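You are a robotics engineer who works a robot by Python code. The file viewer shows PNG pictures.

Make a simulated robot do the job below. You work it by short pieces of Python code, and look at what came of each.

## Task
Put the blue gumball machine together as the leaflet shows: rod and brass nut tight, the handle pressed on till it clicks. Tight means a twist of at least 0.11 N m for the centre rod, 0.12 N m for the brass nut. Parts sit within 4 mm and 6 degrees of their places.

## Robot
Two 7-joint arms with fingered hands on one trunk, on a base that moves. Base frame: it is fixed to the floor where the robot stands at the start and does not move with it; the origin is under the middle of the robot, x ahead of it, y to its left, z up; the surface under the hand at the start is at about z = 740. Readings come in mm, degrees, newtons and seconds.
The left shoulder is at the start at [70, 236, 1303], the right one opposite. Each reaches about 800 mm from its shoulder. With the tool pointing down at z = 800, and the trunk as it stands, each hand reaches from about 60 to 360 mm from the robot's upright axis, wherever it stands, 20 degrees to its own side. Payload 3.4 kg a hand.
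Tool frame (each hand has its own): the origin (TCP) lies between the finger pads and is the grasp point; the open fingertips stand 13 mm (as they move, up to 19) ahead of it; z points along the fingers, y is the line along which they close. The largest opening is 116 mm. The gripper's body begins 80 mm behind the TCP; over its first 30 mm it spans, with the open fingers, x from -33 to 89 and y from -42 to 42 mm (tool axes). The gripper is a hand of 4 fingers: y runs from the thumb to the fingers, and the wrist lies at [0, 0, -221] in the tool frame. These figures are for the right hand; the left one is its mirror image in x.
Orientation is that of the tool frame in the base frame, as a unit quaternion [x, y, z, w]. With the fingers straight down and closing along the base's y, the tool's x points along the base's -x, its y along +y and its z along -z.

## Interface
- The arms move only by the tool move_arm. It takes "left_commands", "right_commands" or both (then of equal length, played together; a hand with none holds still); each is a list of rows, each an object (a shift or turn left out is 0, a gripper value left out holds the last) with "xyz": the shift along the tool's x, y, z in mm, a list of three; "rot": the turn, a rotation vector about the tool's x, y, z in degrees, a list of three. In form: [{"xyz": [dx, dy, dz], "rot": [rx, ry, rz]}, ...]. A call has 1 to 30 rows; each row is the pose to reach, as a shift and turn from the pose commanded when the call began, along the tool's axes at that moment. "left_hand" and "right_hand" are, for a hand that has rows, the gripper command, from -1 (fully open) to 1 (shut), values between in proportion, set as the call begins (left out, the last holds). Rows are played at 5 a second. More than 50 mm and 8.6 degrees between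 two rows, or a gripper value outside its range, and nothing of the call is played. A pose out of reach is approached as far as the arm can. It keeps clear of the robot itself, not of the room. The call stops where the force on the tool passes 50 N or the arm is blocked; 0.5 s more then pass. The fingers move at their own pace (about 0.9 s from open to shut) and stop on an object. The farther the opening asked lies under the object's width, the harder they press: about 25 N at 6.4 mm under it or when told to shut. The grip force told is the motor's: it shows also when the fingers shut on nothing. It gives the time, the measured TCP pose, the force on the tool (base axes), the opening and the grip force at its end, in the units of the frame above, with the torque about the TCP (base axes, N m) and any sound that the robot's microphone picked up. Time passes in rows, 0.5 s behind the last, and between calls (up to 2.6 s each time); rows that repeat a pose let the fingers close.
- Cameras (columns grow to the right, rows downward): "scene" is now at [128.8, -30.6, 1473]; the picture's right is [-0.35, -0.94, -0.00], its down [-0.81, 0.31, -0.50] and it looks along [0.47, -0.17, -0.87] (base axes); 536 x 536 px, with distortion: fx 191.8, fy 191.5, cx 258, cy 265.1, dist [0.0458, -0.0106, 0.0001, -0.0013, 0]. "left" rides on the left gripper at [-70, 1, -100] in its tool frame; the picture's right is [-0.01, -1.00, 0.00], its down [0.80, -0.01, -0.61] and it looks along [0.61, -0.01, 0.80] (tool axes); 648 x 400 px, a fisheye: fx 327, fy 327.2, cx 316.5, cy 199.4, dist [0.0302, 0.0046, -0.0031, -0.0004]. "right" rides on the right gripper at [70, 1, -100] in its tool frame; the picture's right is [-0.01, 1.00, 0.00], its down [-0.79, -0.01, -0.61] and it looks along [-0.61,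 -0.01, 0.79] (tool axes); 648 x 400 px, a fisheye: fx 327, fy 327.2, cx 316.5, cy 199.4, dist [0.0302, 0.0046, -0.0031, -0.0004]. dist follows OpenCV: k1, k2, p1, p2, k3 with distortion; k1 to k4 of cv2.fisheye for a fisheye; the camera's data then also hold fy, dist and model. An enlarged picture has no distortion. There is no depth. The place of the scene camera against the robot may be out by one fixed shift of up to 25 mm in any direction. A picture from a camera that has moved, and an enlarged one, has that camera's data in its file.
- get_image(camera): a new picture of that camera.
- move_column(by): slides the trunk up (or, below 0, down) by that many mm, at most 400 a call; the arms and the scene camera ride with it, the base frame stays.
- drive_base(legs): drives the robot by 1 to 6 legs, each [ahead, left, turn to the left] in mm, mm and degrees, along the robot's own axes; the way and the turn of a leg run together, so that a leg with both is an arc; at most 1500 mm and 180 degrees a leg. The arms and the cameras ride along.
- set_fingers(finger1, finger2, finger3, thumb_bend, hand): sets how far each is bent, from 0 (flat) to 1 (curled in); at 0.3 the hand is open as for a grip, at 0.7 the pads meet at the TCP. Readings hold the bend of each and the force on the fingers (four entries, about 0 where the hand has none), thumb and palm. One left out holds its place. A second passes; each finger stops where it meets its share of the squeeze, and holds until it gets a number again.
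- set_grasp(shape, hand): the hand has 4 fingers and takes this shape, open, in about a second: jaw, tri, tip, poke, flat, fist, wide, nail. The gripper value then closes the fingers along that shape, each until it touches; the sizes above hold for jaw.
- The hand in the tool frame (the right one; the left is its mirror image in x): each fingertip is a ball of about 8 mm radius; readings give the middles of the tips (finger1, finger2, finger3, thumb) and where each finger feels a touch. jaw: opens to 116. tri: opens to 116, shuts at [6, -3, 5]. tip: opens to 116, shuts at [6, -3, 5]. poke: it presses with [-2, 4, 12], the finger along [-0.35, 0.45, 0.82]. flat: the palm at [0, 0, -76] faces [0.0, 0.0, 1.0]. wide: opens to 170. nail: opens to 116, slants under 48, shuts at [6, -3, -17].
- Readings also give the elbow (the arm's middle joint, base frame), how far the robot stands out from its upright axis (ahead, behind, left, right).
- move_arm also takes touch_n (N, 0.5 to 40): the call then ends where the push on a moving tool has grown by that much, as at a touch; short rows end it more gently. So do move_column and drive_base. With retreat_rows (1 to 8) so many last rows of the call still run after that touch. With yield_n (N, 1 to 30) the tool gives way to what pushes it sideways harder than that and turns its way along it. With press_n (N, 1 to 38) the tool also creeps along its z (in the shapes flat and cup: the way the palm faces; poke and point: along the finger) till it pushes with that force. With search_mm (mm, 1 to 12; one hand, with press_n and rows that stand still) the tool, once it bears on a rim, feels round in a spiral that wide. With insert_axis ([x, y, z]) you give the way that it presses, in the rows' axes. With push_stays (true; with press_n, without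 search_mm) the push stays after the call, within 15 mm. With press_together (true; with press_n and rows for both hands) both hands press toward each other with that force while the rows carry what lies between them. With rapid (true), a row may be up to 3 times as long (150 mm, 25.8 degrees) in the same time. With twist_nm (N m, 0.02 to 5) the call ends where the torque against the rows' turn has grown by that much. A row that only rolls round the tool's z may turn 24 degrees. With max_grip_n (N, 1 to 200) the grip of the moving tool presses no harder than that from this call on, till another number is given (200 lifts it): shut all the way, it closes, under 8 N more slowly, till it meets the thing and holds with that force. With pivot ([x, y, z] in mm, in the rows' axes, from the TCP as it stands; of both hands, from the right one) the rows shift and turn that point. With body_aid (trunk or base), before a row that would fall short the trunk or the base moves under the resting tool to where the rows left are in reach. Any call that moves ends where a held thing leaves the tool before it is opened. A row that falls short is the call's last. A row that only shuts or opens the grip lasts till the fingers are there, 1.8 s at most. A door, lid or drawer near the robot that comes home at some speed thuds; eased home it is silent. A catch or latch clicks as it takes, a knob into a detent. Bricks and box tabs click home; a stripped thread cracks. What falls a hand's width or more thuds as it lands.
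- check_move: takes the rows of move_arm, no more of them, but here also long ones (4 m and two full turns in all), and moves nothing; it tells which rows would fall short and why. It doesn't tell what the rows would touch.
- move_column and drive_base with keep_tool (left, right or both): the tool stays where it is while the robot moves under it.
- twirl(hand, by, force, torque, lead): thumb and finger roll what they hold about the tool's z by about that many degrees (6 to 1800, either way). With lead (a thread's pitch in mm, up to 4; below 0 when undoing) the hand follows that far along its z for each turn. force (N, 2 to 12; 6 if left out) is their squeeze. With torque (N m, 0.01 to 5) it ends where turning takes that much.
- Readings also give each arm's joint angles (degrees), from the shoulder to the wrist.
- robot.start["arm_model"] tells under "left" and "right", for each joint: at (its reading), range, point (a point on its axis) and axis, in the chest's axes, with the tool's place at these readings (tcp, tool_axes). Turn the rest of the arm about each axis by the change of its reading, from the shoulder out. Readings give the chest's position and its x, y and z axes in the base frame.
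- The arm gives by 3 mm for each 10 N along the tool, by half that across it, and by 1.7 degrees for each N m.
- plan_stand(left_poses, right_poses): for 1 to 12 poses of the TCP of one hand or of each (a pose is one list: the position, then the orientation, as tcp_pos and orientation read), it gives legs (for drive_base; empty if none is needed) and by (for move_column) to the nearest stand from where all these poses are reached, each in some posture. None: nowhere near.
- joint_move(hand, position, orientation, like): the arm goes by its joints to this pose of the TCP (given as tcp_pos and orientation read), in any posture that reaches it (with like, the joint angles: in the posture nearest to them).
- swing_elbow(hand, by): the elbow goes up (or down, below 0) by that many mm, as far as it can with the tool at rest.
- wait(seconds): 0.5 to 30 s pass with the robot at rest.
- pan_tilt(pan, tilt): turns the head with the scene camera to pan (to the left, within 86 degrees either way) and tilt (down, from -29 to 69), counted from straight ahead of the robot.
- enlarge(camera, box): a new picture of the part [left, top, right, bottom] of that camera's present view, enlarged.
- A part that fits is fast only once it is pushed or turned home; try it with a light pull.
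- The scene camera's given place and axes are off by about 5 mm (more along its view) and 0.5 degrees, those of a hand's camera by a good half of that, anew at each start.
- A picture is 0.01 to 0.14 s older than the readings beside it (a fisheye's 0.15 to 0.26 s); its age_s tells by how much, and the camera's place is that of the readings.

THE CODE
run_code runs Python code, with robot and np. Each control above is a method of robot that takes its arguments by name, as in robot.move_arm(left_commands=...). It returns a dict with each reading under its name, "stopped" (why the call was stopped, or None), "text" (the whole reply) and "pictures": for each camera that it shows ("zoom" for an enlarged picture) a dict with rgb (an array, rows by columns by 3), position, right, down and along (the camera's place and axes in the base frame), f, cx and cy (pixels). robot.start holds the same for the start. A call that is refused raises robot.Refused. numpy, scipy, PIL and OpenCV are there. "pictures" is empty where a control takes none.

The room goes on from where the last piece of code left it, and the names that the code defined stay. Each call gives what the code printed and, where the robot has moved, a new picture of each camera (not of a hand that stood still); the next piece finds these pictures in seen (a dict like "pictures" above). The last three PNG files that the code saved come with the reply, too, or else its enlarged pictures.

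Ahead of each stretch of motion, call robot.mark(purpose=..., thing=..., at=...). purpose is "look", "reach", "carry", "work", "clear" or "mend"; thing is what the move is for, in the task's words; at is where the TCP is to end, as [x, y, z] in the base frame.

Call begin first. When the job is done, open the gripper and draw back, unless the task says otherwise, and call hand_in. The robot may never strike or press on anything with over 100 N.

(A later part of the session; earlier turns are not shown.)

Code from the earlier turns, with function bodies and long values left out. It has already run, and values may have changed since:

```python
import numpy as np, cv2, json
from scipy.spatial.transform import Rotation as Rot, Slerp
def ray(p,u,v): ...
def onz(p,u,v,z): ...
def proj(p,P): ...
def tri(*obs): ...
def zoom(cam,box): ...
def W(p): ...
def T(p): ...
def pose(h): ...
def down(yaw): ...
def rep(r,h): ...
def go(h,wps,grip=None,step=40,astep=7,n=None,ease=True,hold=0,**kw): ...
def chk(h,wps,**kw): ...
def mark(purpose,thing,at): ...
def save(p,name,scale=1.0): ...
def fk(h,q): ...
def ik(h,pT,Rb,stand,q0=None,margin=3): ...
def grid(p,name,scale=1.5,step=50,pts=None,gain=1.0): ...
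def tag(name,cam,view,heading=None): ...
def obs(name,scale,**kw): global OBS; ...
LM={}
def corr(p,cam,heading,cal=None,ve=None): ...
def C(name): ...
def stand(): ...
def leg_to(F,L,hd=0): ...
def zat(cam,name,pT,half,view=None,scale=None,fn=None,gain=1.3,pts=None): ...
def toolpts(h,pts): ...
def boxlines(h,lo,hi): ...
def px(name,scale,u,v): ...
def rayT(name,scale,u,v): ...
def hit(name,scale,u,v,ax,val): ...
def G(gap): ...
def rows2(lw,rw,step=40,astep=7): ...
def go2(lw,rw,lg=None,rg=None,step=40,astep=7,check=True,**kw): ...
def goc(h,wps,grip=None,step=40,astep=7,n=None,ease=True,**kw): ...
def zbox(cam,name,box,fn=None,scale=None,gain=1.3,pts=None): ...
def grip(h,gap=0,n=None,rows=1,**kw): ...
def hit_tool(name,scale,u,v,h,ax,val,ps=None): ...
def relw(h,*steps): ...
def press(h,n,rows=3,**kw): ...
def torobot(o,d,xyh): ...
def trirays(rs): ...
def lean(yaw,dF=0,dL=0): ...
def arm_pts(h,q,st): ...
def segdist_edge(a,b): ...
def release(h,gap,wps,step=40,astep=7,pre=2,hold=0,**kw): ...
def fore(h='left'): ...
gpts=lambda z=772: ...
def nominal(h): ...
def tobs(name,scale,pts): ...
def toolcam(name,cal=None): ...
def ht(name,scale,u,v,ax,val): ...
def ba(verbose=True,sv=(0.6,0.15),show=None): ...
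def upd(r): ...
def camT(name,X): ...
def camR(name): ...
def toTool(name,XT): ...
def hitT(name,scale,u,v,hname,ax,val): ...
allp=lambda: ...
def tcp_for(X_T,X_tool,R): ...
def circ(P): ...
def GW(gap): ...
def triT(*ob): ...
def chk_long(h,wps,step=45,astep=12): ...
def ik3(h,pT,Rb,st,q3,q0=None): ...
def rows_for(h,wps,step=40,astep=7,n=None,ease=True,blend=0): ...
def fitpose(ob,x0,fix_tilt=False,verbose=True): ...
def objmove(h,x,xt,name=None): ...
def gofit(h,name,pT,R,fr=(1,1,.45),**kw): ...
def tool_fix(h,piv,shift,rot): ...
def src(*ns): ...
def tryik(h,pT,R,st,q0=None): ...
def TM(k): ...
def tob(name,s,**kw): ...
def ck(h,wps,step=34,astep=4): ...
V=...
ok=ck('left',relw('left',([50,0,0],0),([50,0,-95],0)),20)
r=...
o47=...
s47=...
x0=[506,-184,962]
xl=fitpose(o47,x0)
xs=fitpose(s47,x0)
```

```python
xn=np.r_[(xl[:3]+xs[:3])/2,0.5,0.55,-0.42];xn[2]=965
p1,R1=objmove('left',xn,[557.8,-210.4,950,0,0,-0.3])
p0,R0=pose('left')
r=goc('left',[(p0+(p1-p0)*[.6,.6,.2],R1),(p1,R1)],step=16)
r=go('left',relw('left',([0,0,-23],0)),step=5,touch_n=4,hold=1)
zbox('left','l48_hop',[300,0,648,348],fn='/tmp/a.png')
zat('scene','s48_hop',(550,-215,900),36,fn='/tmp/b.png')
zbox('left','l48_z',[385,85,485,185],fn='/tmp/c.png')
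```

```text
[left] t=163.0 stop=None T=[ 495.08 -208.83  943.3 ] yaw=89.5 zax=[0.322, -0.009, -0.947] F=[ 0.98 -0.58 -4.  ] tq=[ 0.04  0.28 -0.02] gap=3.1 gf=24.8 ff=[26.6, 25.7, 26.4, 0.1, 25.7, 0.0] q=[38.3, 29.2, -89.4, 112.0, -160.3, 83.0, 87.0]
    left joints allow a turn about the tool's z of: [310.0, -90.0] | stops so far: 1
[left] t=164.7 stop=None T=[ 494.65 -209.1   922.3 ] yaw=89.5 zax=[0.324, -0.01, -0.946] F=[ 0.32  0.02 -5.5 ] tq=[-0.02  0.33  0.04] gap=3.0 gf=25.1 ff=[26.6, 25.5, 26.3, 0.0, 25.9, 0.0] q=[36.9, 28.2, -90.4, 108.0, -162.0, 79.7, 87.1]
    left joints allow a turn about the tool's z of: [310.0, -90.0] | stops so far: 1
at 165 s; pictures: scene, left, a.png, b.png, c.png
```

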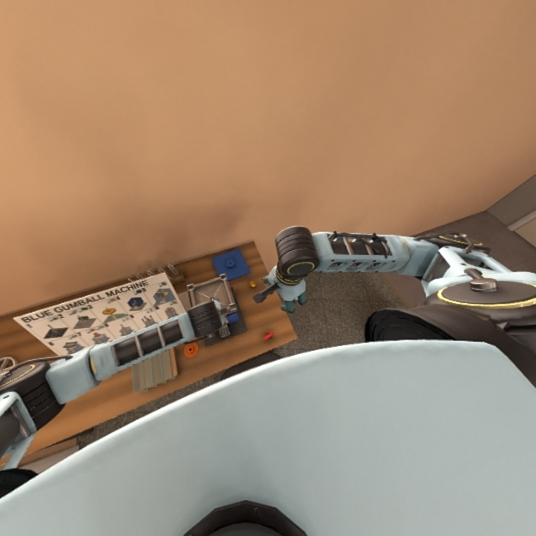

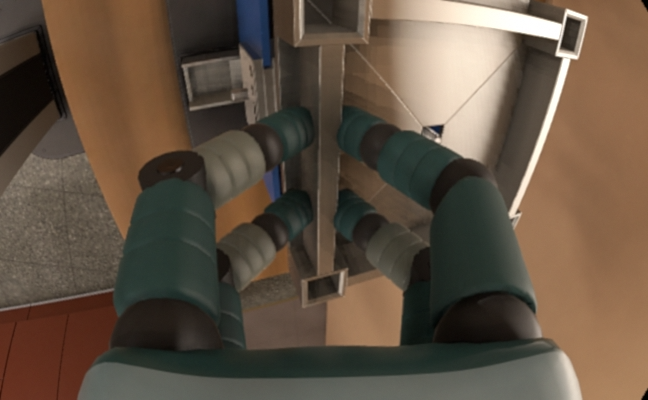

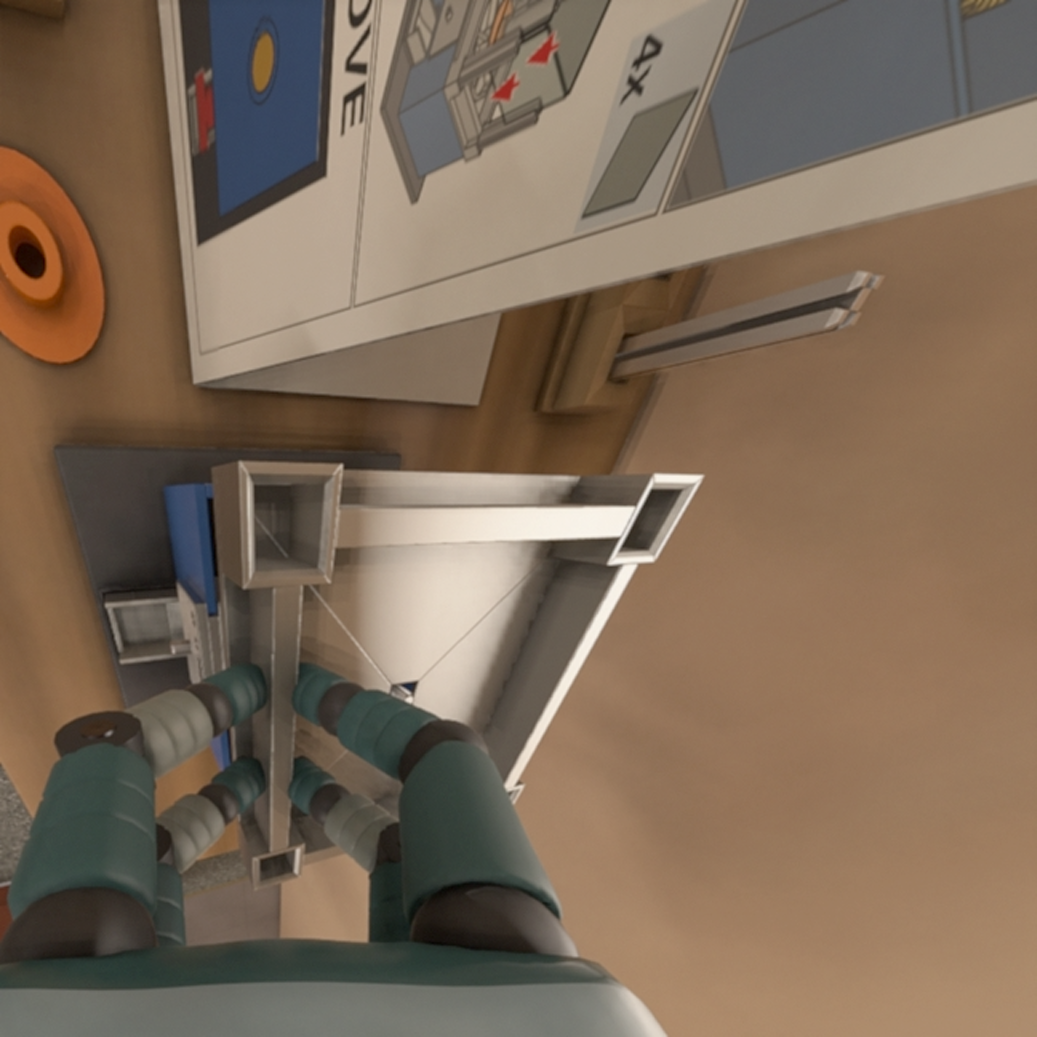

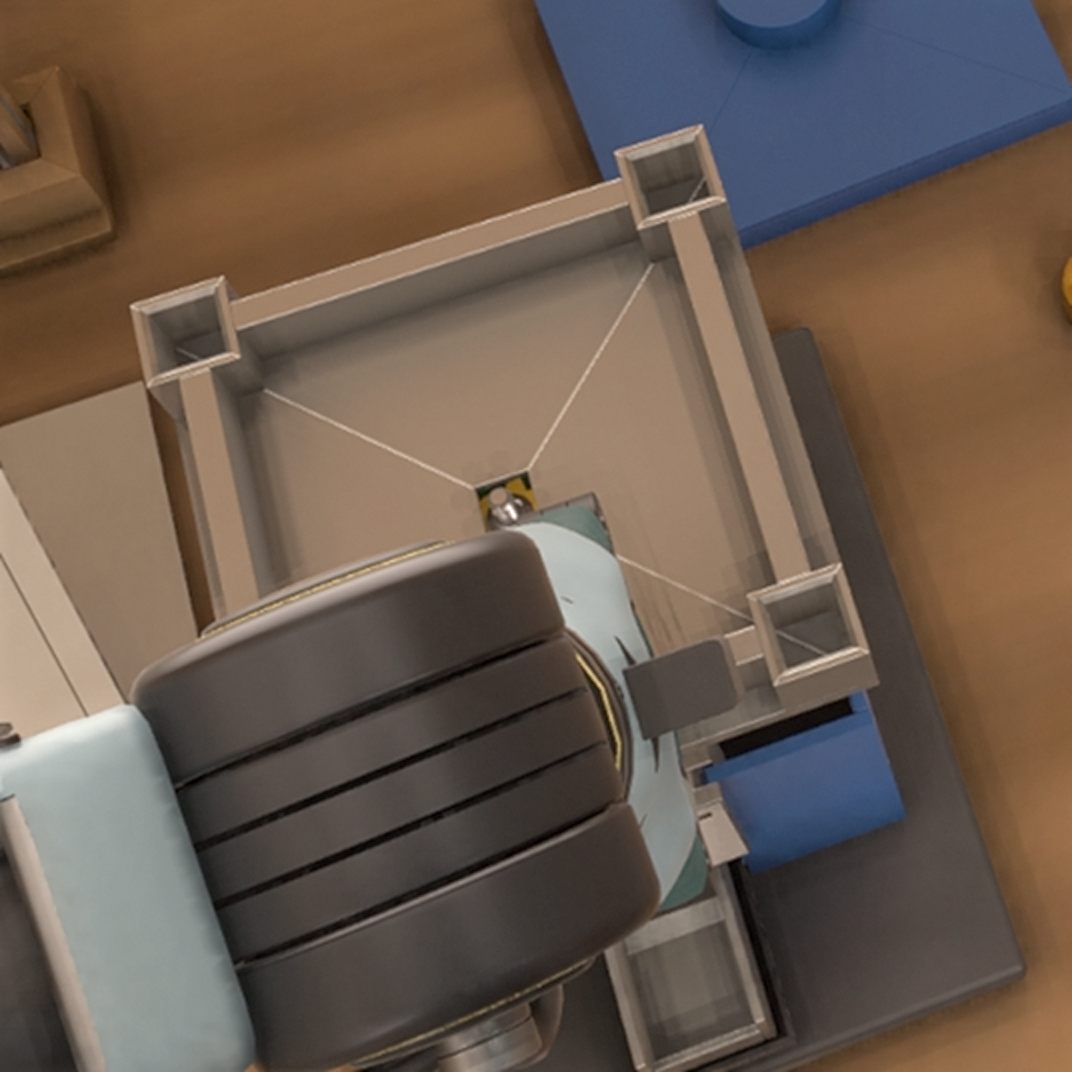

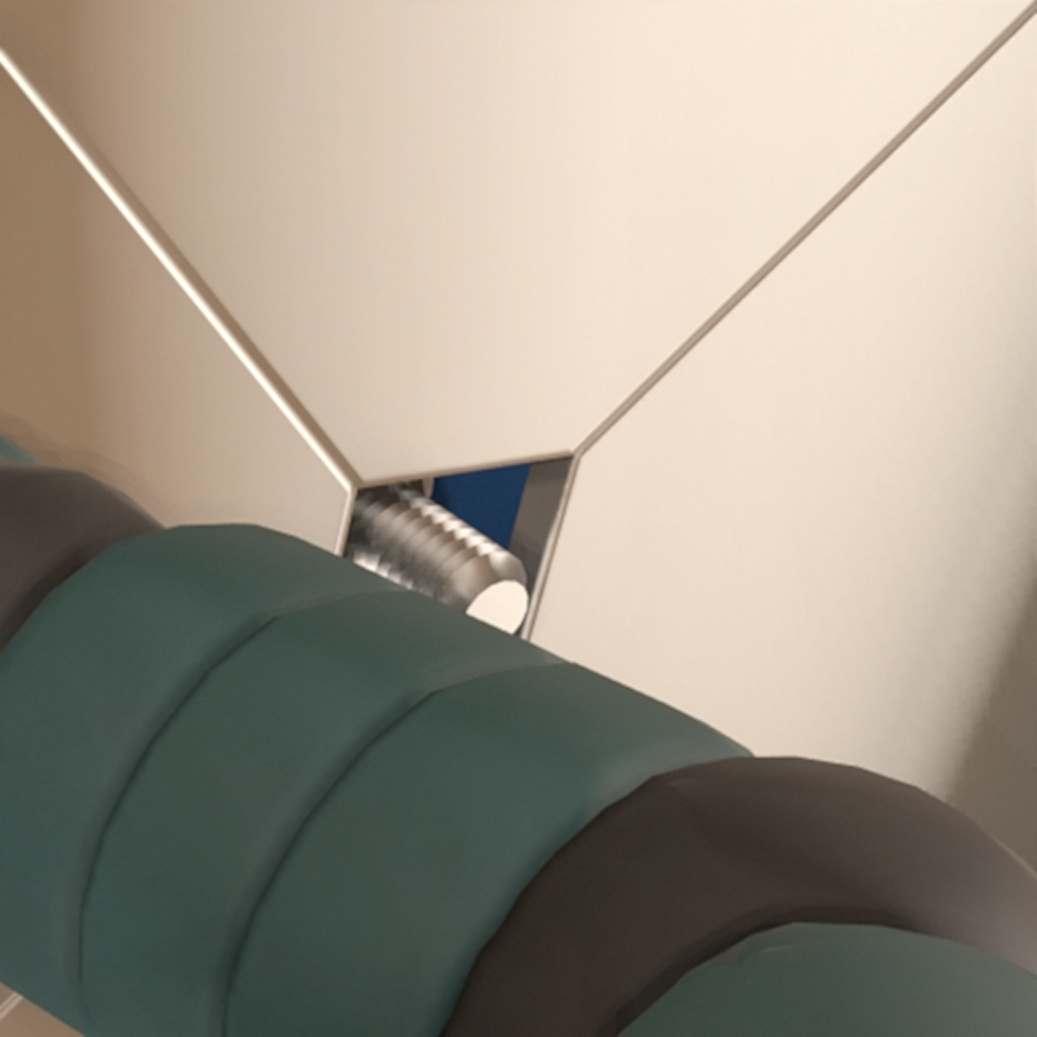

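```python
obs('s48_hop',2,tip=(499,495),pl_nr=(1026,971),pl_fr=(806,326),lid_nr=None)
obs('l48_z',1.6,tip=(497,608))
obs('l48_hop',1.6,pl_nl=(55,447),H_nl=(195,486),orange_top=(28,250))
ba(sv=(1.1,0.15),verbose=False)
o48=[('l48_hop',)+o[1:] for o in o47]+tob('l48_z',1.6,th_nl=(355,485),th_fl=(577,453))
s48=tob('s48_hop',2,tFL_fl=(131,305),tFL_fr=(223,276),tFL_nr=(240,358),tFL_nl=(146,388),tFR_fl=(615,151),tFR_fr=(703,124),tFR_nr=(725,201),tFR_nl=(636,229),tNR_fl=(749,593),tNR_fr=(839,564),tNR_nr=(868,654),tNR_nl=(777,686),th_fl=(475,489),th_fr=(529,470))
x0=[557,-210,928]
xl=fitpose(o48,x0);xs=fitpose(s48,x0);x=fitpose(o48+s48,x0)
for xx in(xl,xs,x): print('hole',xx[:3]+Rot.from_rotvec(np.radians(xx[3:])).apply([0,0,-22]))
print(LM['tip'],triT(('s48_hop',2,(499,495)),('l48_z',1.6,(497,608))),triT(('s48_hop',2,(475,489)),('l48_z',1.6,(577,453))))
```

```text
pose [ 557.55 -211.51  928.05   -0.12   -0.31   -0.67] res [0.5 1.3 1.5 0.3 1.7 0.9 1.8 0.7 0.8 0.5 1.3 0.8 0.9 1.3 0.1 0.8 1.5]
pose [ 556.31 -211.24  928.67   -0.21   -0.72   -0.66] res [0.6 0.7 0.4 0.9 0.4 0.8 0.5 1.2 1.6 0.9 0.7 0.9 0.7 0.5]
pose [ 557.12 -211.34  928.47    0.15   -0.13   -0.67] res [1.3 1.2 1.5 0.6 2.8 1.4 1.2 0.6 1.  0.9 1.6 1.4 0.5 1.5 0.1 0.3 2.1 0.6 0.5 1.6 2.  0.4 0.6 0.9 1.5 0.6 1.6 2.3 2.2 1.5 1.1]
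hole [ 557.67 -211.56  906.05]
hole [ 556.59 -211.32  906.67]
hole [ 557.17 -211.28  906.47]
[ 557.35 -210.42  911.26] (array([ 557.6, -210.4,  911.1]), [0.1, 0.1]) (array([ 563.4, -204.5,  907.2]), [0.4, 0.4])
at 165 s; pictures: none, as the robot has not moved
```

```python
p0,R0=pose('left')
p1,R1=objmove('left',np.r_[557.1,-211.3,928.4,0,0,-0.67],[557.9,-210.1,924,0,0,-0.3])
r=go('left',[(p1,R1),(p1+W([0.4,0,-48]),R1)],step=5,touch_n=5,ease=False)
zbox('left','l49_hop',[300,0,648,348],fn='/tmp/a.png')
zat('scene','s49_hop',(550,-215,860),36,fn='/tmp/b.png')
```

```text
[left] t=167.5 stop=stopped in row 11 (left hand): the force on the tool changed by as much as was asked; the commanded pose now lies on the row's line, as far along as the tool got T=[ 495.54 -208.65  875.5 ] yaw=90.1 zax=[0.322, -0.007, -0.947] F=[-1.37  0.22 -4.3 ] tq=[-0.01  0.25  0.08] gap=2.6 gf=24.8 ff=[25.8, 25.0, 26.4, 0.0, 23.0, 0.0] q=[36.1, 25.6, -94.0, 99.0, -163.8, 72.7, 89.3]
    left joints allow a turn about the tool's z of: [300.0, -80.0] | stops so far: 1 | stopped in row 11 (left hand): the force on the tool changed by as much as was asked; the commanded pose now lies on the row's line, as far along as the tool got
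at 167 s; pictures: scene, left, a.png, b.png
```

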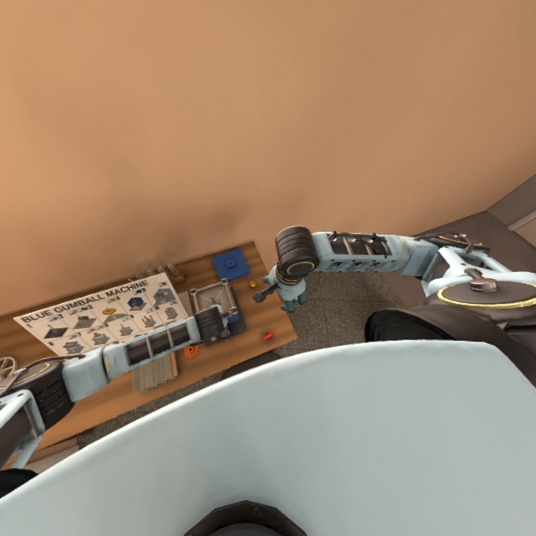

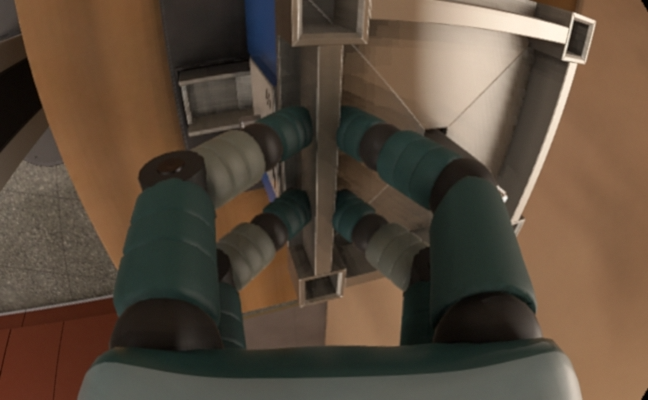

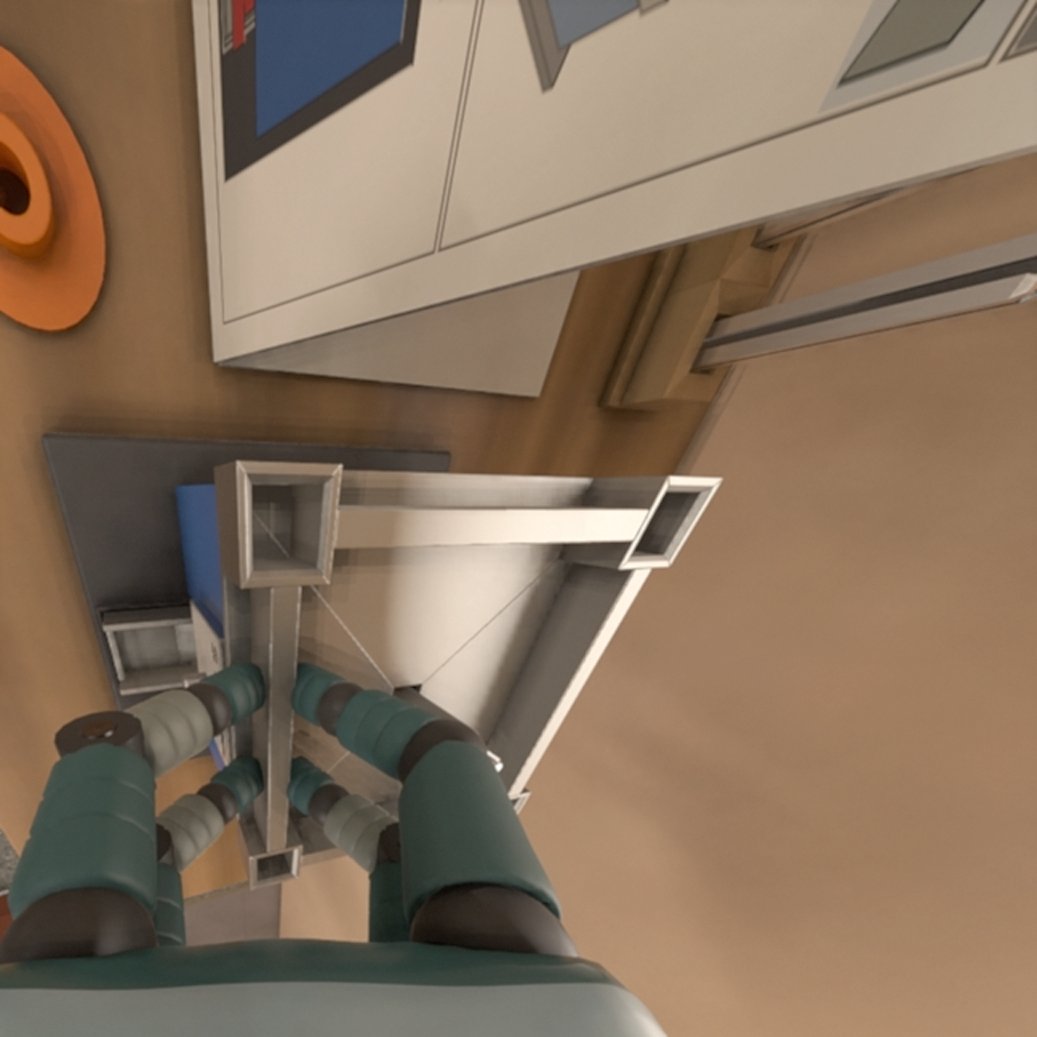

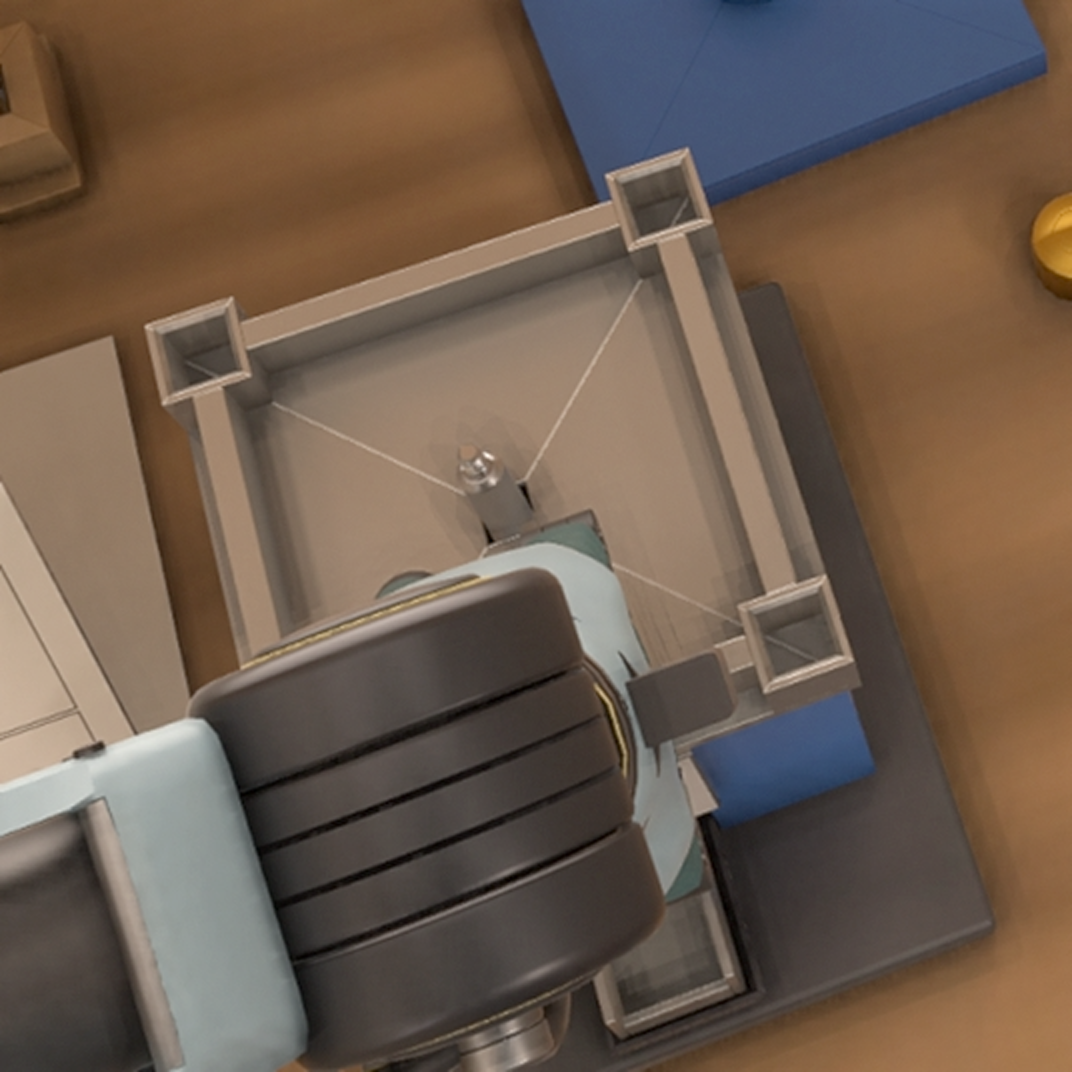

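```python
obs('s49_hop',2,tip=(467,453),pl_nr=(994,929),pl_fr=(776,283),lid_nr=(1046,51))
obs('l49_hop',1.6,pl_nl=(44,436))
ba(sv=(1.1,0.15),verbose=False)
o49=tob('l49_hop',1.6,tNL_nl=(236,461),tNL_fl=(342,464),tNL_fr=(331,583),tNL_nr=(241,587),tFL_nl=(667,477),tFL_fl=(722,479),tFL_fr=(671,565),tFL_nr=(619,569),tNR_nl=(248,857),tNR_fl=(301,845),tNR_fr=(298,876),tNR_nr=(251,888),tFR_fl=(529,791),th_fl=(422,684))
s49=tob('s49_hop',2,tFL_fl=(145,325),tFL_fr=(233,296),tFL_nr=(251,377),tFL_nl=(162,405),tFR_fl=(605,175),tFR_fr=(689,148),tFR_nr=(712,223),tFR_nl=(627,251),tNR_fl=(738,603),tNR_fr=(825,575),tNR_nr=(854,662),tNR_nl=(765,692),th_fr=(525,481))
x0=[557,-210,882]
xl=fitpose(o49,x0);xs=fitpose(s49,x0);x=fitpose(o49+s49,x0)
Rx=Rot.from_rotvec(np.radians(x[3:]))
for c in[(65,65),(65,-65),(-65,65),(-65,-65)]: print(c,x[:3]+Rx.apply([*c,-26]))
```

```text
pose [ 557.62 -210.44  884.67    0.31   -2.26   -0.52] res [0.8 0.6 1.3 0.1 1.3 0.3 1.8 0.4 0.9 0.2 0.5 0.7 0.3 0.8]
pose [ 557.06 -210.56  885.01    0.02   -2.46   -0.37] res [0.4 1.  0.8 0.4 0.5 0.6 0.2 1.1 1.5 0.3 1.  0.1 0.3]
pose [ 557.48 -210.45  884.69    0.36   -2.22   -0.47] res [0.4 1.  1.6 0.4 1.1 0.4 1.9 0.5 0.7 0.1 0.6 0.8 0.3 0.7 0.4 0.6 1.5 1.1 0.7 0.8 0.1 1.1 1.3 0.2 1.5 0.7 0.6]
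(65, 65) [ 623.96 -145.83  861.65]
(65, -65) [ 622.92 -275.82  860.81]
(-65, 65) [ 494.07 -144.75  856.61]
(-65, -65) [ 493.02 -274.75  855.77]
at 167 s; pictures: none, as the robot has not moved
```

```python
mark('work','grey tray',W([495,-210,872]))
p0,R0=pose('left');tipc=T(p0+R0.apply([0,0,4]))
Rn=lean(89.8,-5,0)
pn=tcp_for(tipc+[-1.0,0,-3.5],[0,0,4],Rn)
r=goc('left',[(pn,Rn)],n=6,touch_n=14,hold=1)
zbox('left','l50_hop',[300,0,648,348],fn='/tmp/a.png')
zat('scene','s50_hop',(550,-215,860),36,fn='/tmp/b.png')
```

```text
[left] t=169.4 stop=None T=[ 496.58 -206.63  875.7 ] yaw=89.8 zax=[0.095, 0.0, -0.996] F=[5.09 2.63 1.7 ] tq=[0.04 0.1  0.11] gap=3.4 gf=25.1 ff=[24.1, 22.7, 27.5, 0.1, 23.5, 0.0] q=[39.0, 23.6, -89.2, 92.9, -144.5, 73.4, 77.7]
    left joints allow a turn about the tool's z of: [280.0, -110.0] | stops so far: 1
at 169 s; pictures: scene, left, a.png, b.png
```

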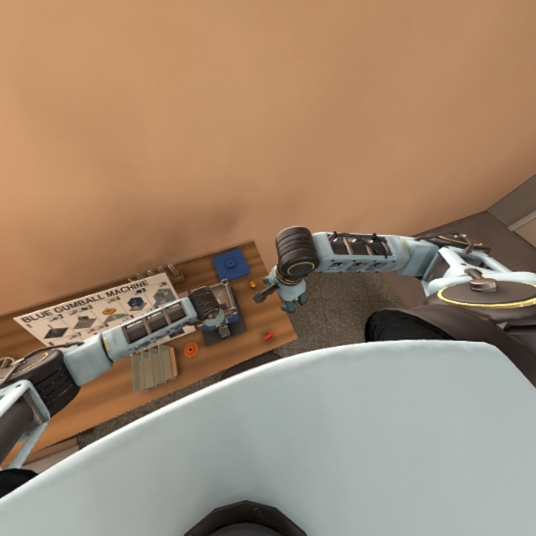

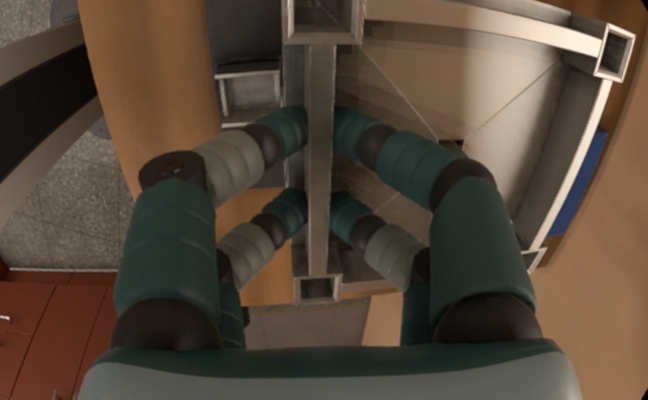

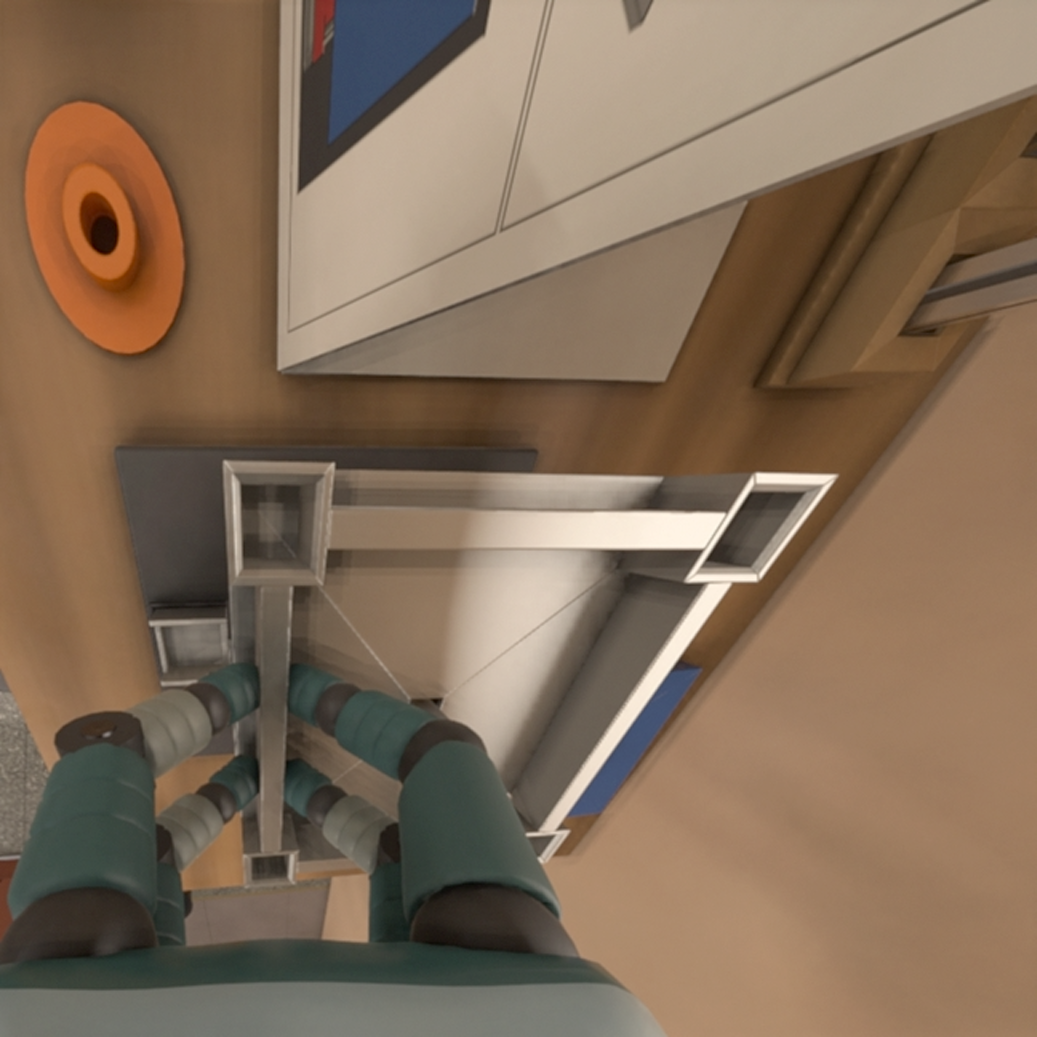

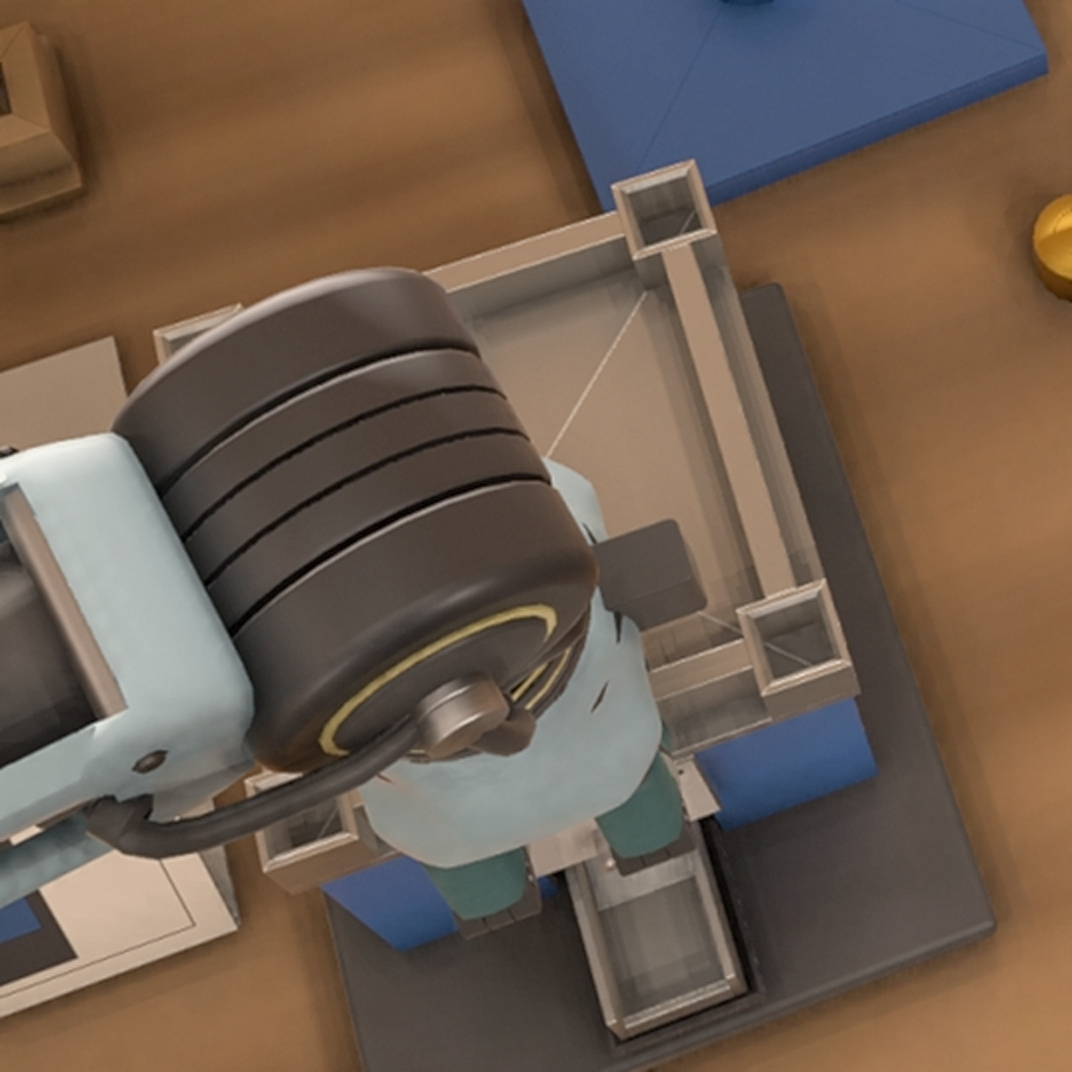

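```python
obs('s50_hop',2,pl_nr=(995,930),pl_fr=(776,283),lid_nr=(1047,52))
obs('l50_hop',1.6,pl_nl=(116,448),orange_top=(99,222))
ba(sv=(1.1,0.15),verbose=False)
o50=tob('l50_hop',1.6,tNL_nl=(223,461),tNL_fl=(335,463),tNL_fr=(324,584),tNL_nr=(229,585),tFL_nl=(753,473),tFL_fl=(837,476),tFL_fr=(758,581),tFL_nr=(686,582),tNR_nl=(243,853),tNR_fl=(298,851),tNR_fr=(295,883),tNR_nr=(245,885),tFR_fl=(570,830),tFR_fr=(544,863))
s50=tob('s50_hop',2,tFL_fl=(154,331),tFL_fr=(240,303),tFR_fl=(611,185),tFR_fr=(694,159),tFR_nr=(716,233),tFR_nl=(633,260),tNR_fl=(737,607),tNR_fr=(824,579),tNR_nr=(852,665),tNR_nl=(763,695),tNL_nl=(266,870),tNL_nr=(359,839))
x0=[557,-210,882]
xl=fitpose(o50,x0);xs=fitpose(s50,x0);x=fitpose(o50+s50,x0)
Rx=Rot.from_rotvec(np.radians(x[3:]))
for c in[(65,65),(65,-65),(-65,65),(-65,-65)]: print(c,x[:3]+Rx.apply([*c,-26]))
```

```text
pose [ 558.79 -209.94  880.57    0.09    0.12   -0.78] res [0.9 1.  1.  1.  1.1 0.2 0.2 0.7 0.7 0.6 0.3 1.1 0.6 0.7]
pose [ 557.96 -210.1   880.55    0.17   -0.49   -0.81] res [0.1 0.3 0.4 0.5 0.5 0.7 1.4 0.4 0.7 0.1 0.3 0.8]
pose [ 558.41 -209.99  880.42    0.19   -0.14   -0.81] res [0.2 2.1 2.  0.6 1.  0.3 0.5 1.1 0.5 1.4 1.2 0.8 1.1 0.3 0.3 0.2 0.1 0.7 0.9 1.  0.5 0.6 1.8 1.1 1.1 1.8]
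(65, 65) [ 624.38 -145.83  854.8 ]
(65, -65) [ 622.56 -275.81  854.36]
(-65, 65) [ 494.4  -144.    854.49]
(-65, -65) [ 492.57 -273.99  854.05]
at 169 s; pictures: none, as the robot has not moved
```

```python
TRAY=x.copy()
# spoke/rim junctions: near-left spoke, near spoke, right, far-right, far-left
sp=[(('s0_left',2,(543,293)),('s44_hop',2,(518,216)),('l44_w',1.6,(532,849))),
    (('s0_left',2,(679,337)),('s44_hop',2,(682,209)),('l44_w',1.6,(417,979))),
    (('s0_left',2,(594,161)),('s44_hop',2,(530,62)),('l44_w',1.6,(655,848))),
    (('s0_left',2,(815,229)),('s44_hop',2,(790,51)))]
for s in sp:
    X,e=triT(*s);d=X-LM['w_top'];print(X,e,np.hypot(*d[:2]).round(1),np.degrees(np.arctan2(d[1],d[0])).round())
print('hub',circ([hit('s44_hop',2,*uv,2,LM['w_top'][2]) for uv in[(572,108),(600,133),(645,113),(661,72),(637,50),(595,67)]]))
print('bore',circ([hit('s44_hop',2,*uv,2,LM['w_top'][2]) for uv in[(594,100),(608,113),(631,101),(638,80),(626,70),(604,80)]]))
zc=LM['orange_top'][2]
print('cap hub',circ([hit('r44_cap',1.6,*uv,2,zc) for uv in[(398,318),(500,194),(607,305),(500,434)]]),'bore',circ([hit('r44_cap',1.6,*uv,2,zc) for uv in[(447,320),(504,251),(561,312),(503,382)]]))
for z in(742,744,746,748):
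    print(z,circ([hit('l50_hop',1.6,*uv,2,z) for uv in[(25,190),(80,102),(150,150),(183,262),(130,352),(55,296)]]),circ([hit('r44_cap',1.6,*uv,2,z) for uv in[(257,295),(510,12),(734,270),(480,560)]]))
print('cap top l50',circ([hit('l50_hop',1.6,*uv,2,zc) for uv in[(63,208),(88,165),(121,188),(136,240),(111,281),(78,255)]]))
```

```text
[605.  628.1 752. ] [0.3, 0.4, 0.1] 43.3 127.0
[589.3 579.6 752. ] [0.4, 0.1, 0.4] 43.7 -162.0
[655.1 627.6 754. ] [0.3, 0.6, 0.4] 42.0 55.0
[629.9 548.5 753.1] [0.3, 0.3] 44.8 -91.0
hub (array([630.45, 592.73]), np.float64(13.15179706519447), np.float64(0.49931316314886587))
bore (array([630.61, 593.04]), np.float64(6.638810581503124), np.float64(0.19970357018708107))
cap hub (array([447.91, -64.81]), np.float64(11.975499914322445), np.float64(0.05010818614822554)) bore (array([448.1, -64.8]), np.float64(6.534708379688603), np.float64(0.02850461930090642))
742 (array([447.96, -64.5 ]), np.float64(27.907525347325794), np.float64(0.21408734874405866)) (array([448.2 , -65.06]), np.float64(28.226548692967523), np.float64(0.026604551875568205))
744 (array([448.29, -65.15]), np.float64(27.6703023036207), np.float64(0.21226753663621523)) (array([447.96, -64.84]), np.float64(28.056459618031106), np.float64(0.026444236741927085))
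746 (array([448.61, -65.81]), np.float64(27.433079259914784), np.float64(0.21044772453258886)) (array([447.71, -64.63]), np.float64(27.88637054309947), np.float64(0.026283921602974658))
748 (array([448.93, -66.46]), np.float64(27.195856216213222), np.float64(0.20862791242210932)) (array([447.47, -64.41]), np.float64(27.71628146817171), np.float64(0.026123606460309645))
cap top l50 (array([448.38, -65.38]), np.float64(11.957470246788139), np.float64(0.22979248280573294))
at 169 s; pictures: none, as the robot has not moved
```

```python
grid(C('s25_glass'),'/tmp/a.png',2,gain=1.3)
grid(C('l25_glass'),'/tmp/b.png',1.6,gain=1.3)
grid(C('s0_glass'),'/tmp/c.png',2,gain=1.3)
```

```text
at 169 s; pictures: a.png, b.png, c.png
```

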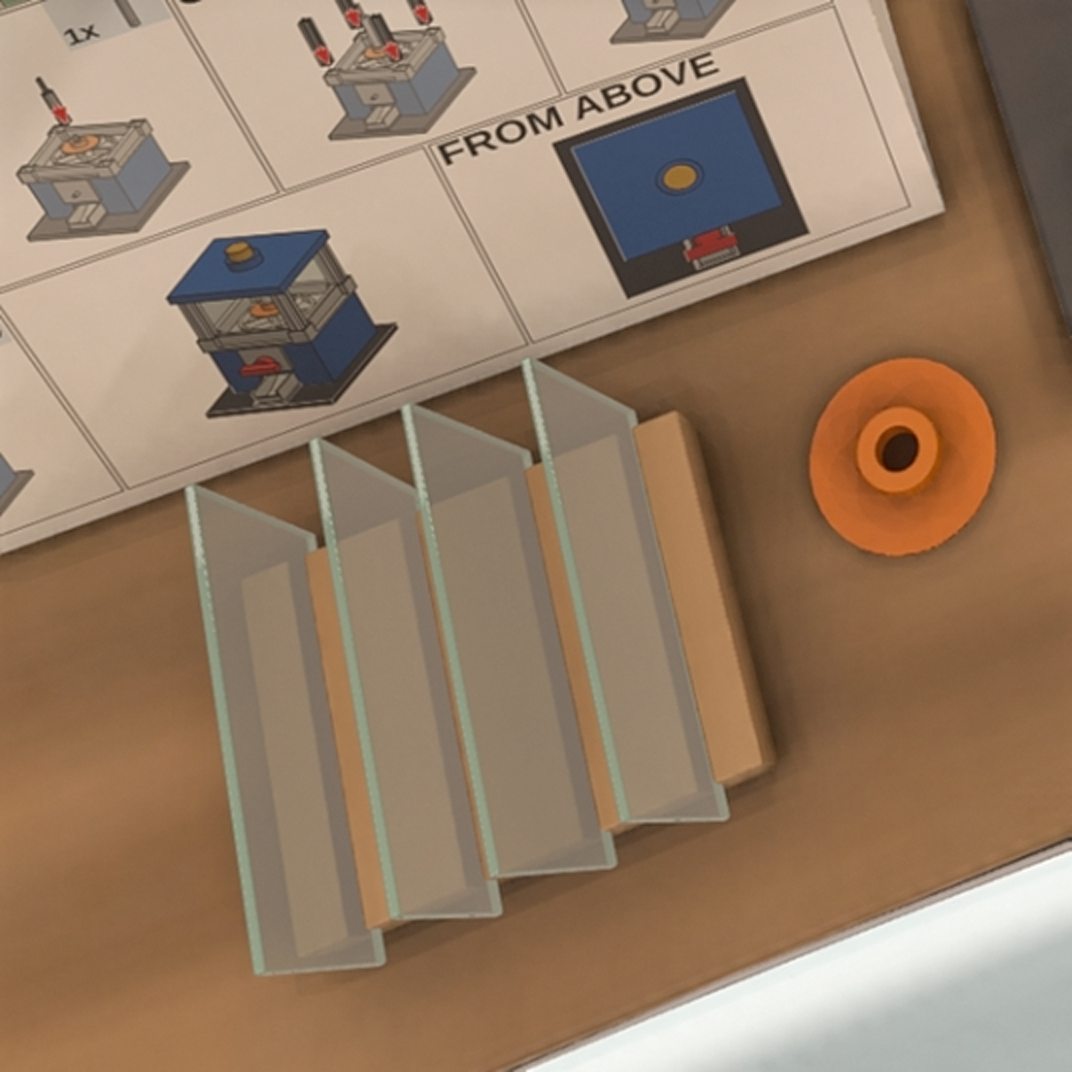

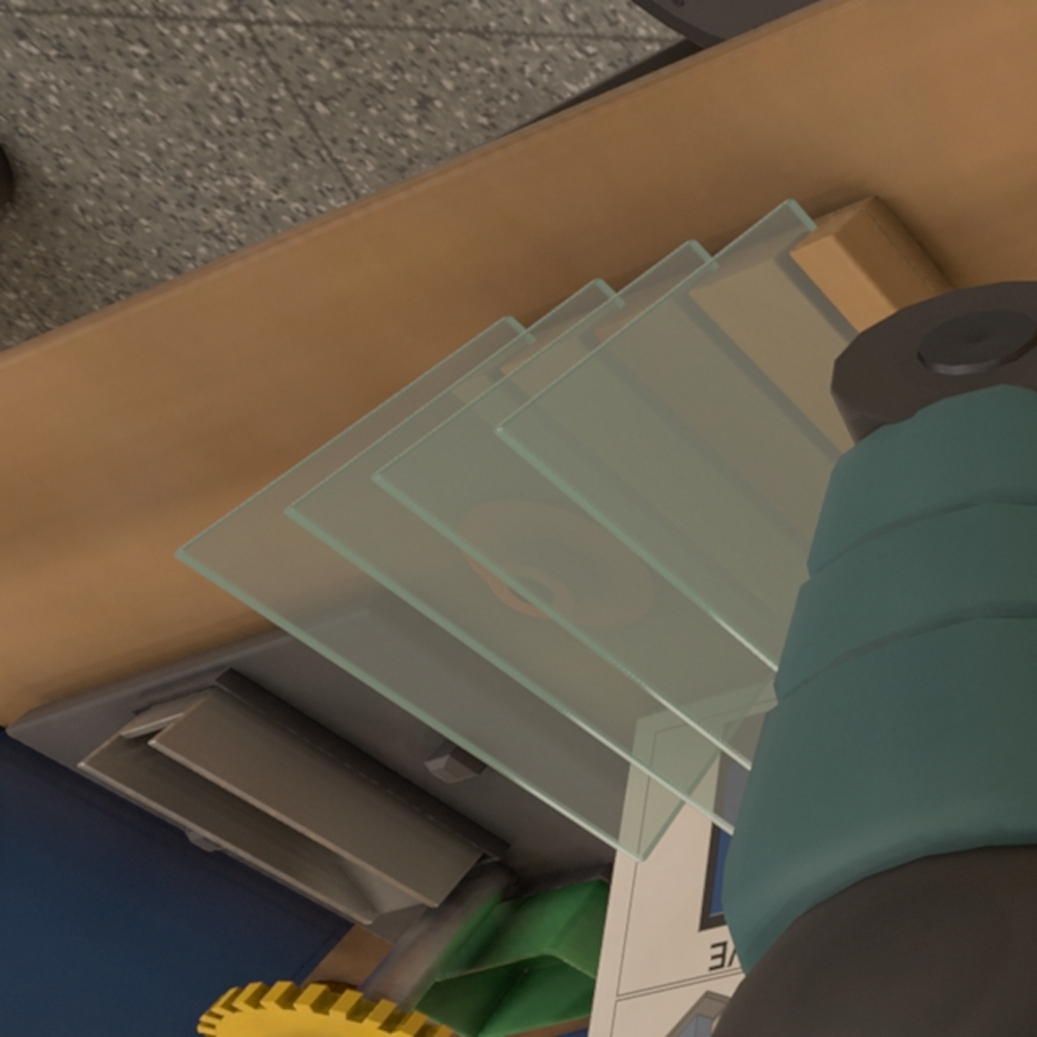

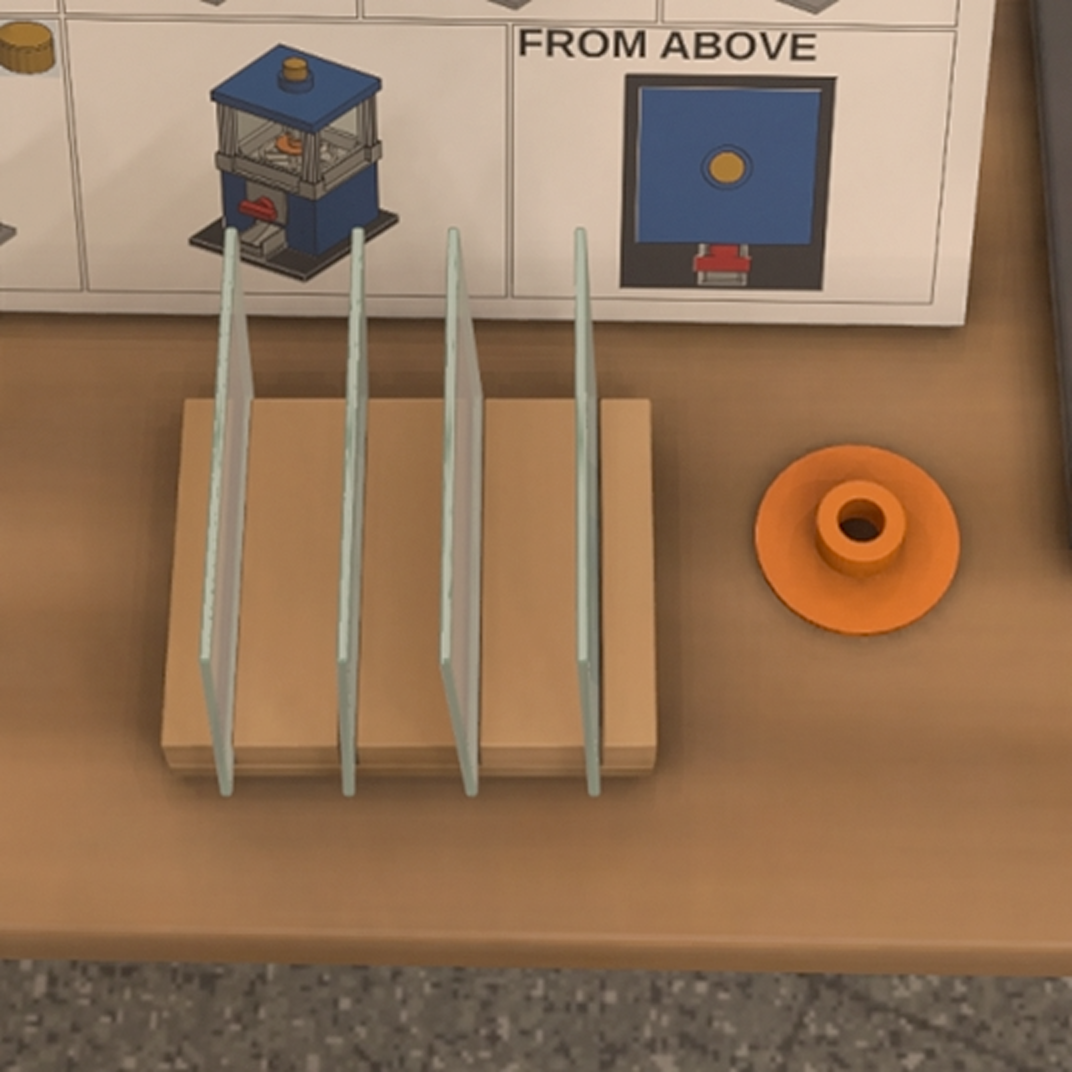

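```python
obs('s0_glass',2,G1_n=(583,659),G1_f=(580,229),G1_b=(594,795),G2_n=(445,660),G2_f=(453,229),G2_b=(471,795),G3_n=(343,659),G3_f=(358,230),G3_b=(349,795),G4_n=(205,659),G4_f=(232,230),G4_b=(226,795),orange_top=(861,519))
obs('s25_glass',2,G1_n=(623,821),G1_f=(527,360),G1_b=(724,820),G2_n=(492,876),G2_f=(406,405),G2_b=(612,867),G3_n=(395,917),G3_f=(315,439),G3_b=(497,915),G4_n=(260,973),G4_f=(191,487),G4_b=(380,963),orange_top=(897,449))
obs('s44_glass',2,G1_n=(804,785),G1_f=(625,285),G1_b=(828,842),G2_n=(658,846),G2_f=(490,336),G2_b=(701,895),G3_n=(549,892),G3_f=(388,374),G3_b=(571,949),G4_n=(397,953),G4_f=(250,427),G4_b=(441,1003))
obs('l25_glass',1.6,G1_n=(177,553),G1_f=(641,860),G1_b=(508,317),G2_n=(287,512),G2_b=(598,280),G3_n=(375,477),G3_b=(693,241),G4_n=(498,429),G4_b=(791,200))
ba(sv=(1.1,0.15),verbose=False)
for k in sorted(LM):
    if k[0]=='G': print(k,LM[k].round(1))
print('rack',[triT(('s0_glass',2,a),('s25_glass',2,b))[0] for a,b in[((650,400),(675,411)),((657,745),(762,765))]])
```

```text
G1_b [371.4   7.6 750.4]
G1_f [486.5  13.1 846. ]
G1_n [371.4  11.6 846.5]
G2_b [371.   39.5 750.2]
G2_f [486.3  45.2 845. ]
G2_n [371.   43.7 846.6]
G3_b [370.7  71.6 749.8]
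G3_f [486.3  69.1 844.1]
G3_n [370.7  67.3 846.1]
G4_b [370.3 103.5 749.6]
G4_f [485.4 100.9 844.8]
G4_n [370.4  99.4 845.8]
rack [array([479.2,  -6.5, 764.1]), array([379.4,  -8.3, 766.6])]
at 169 s; pictures: none, as the robot has not moved
```

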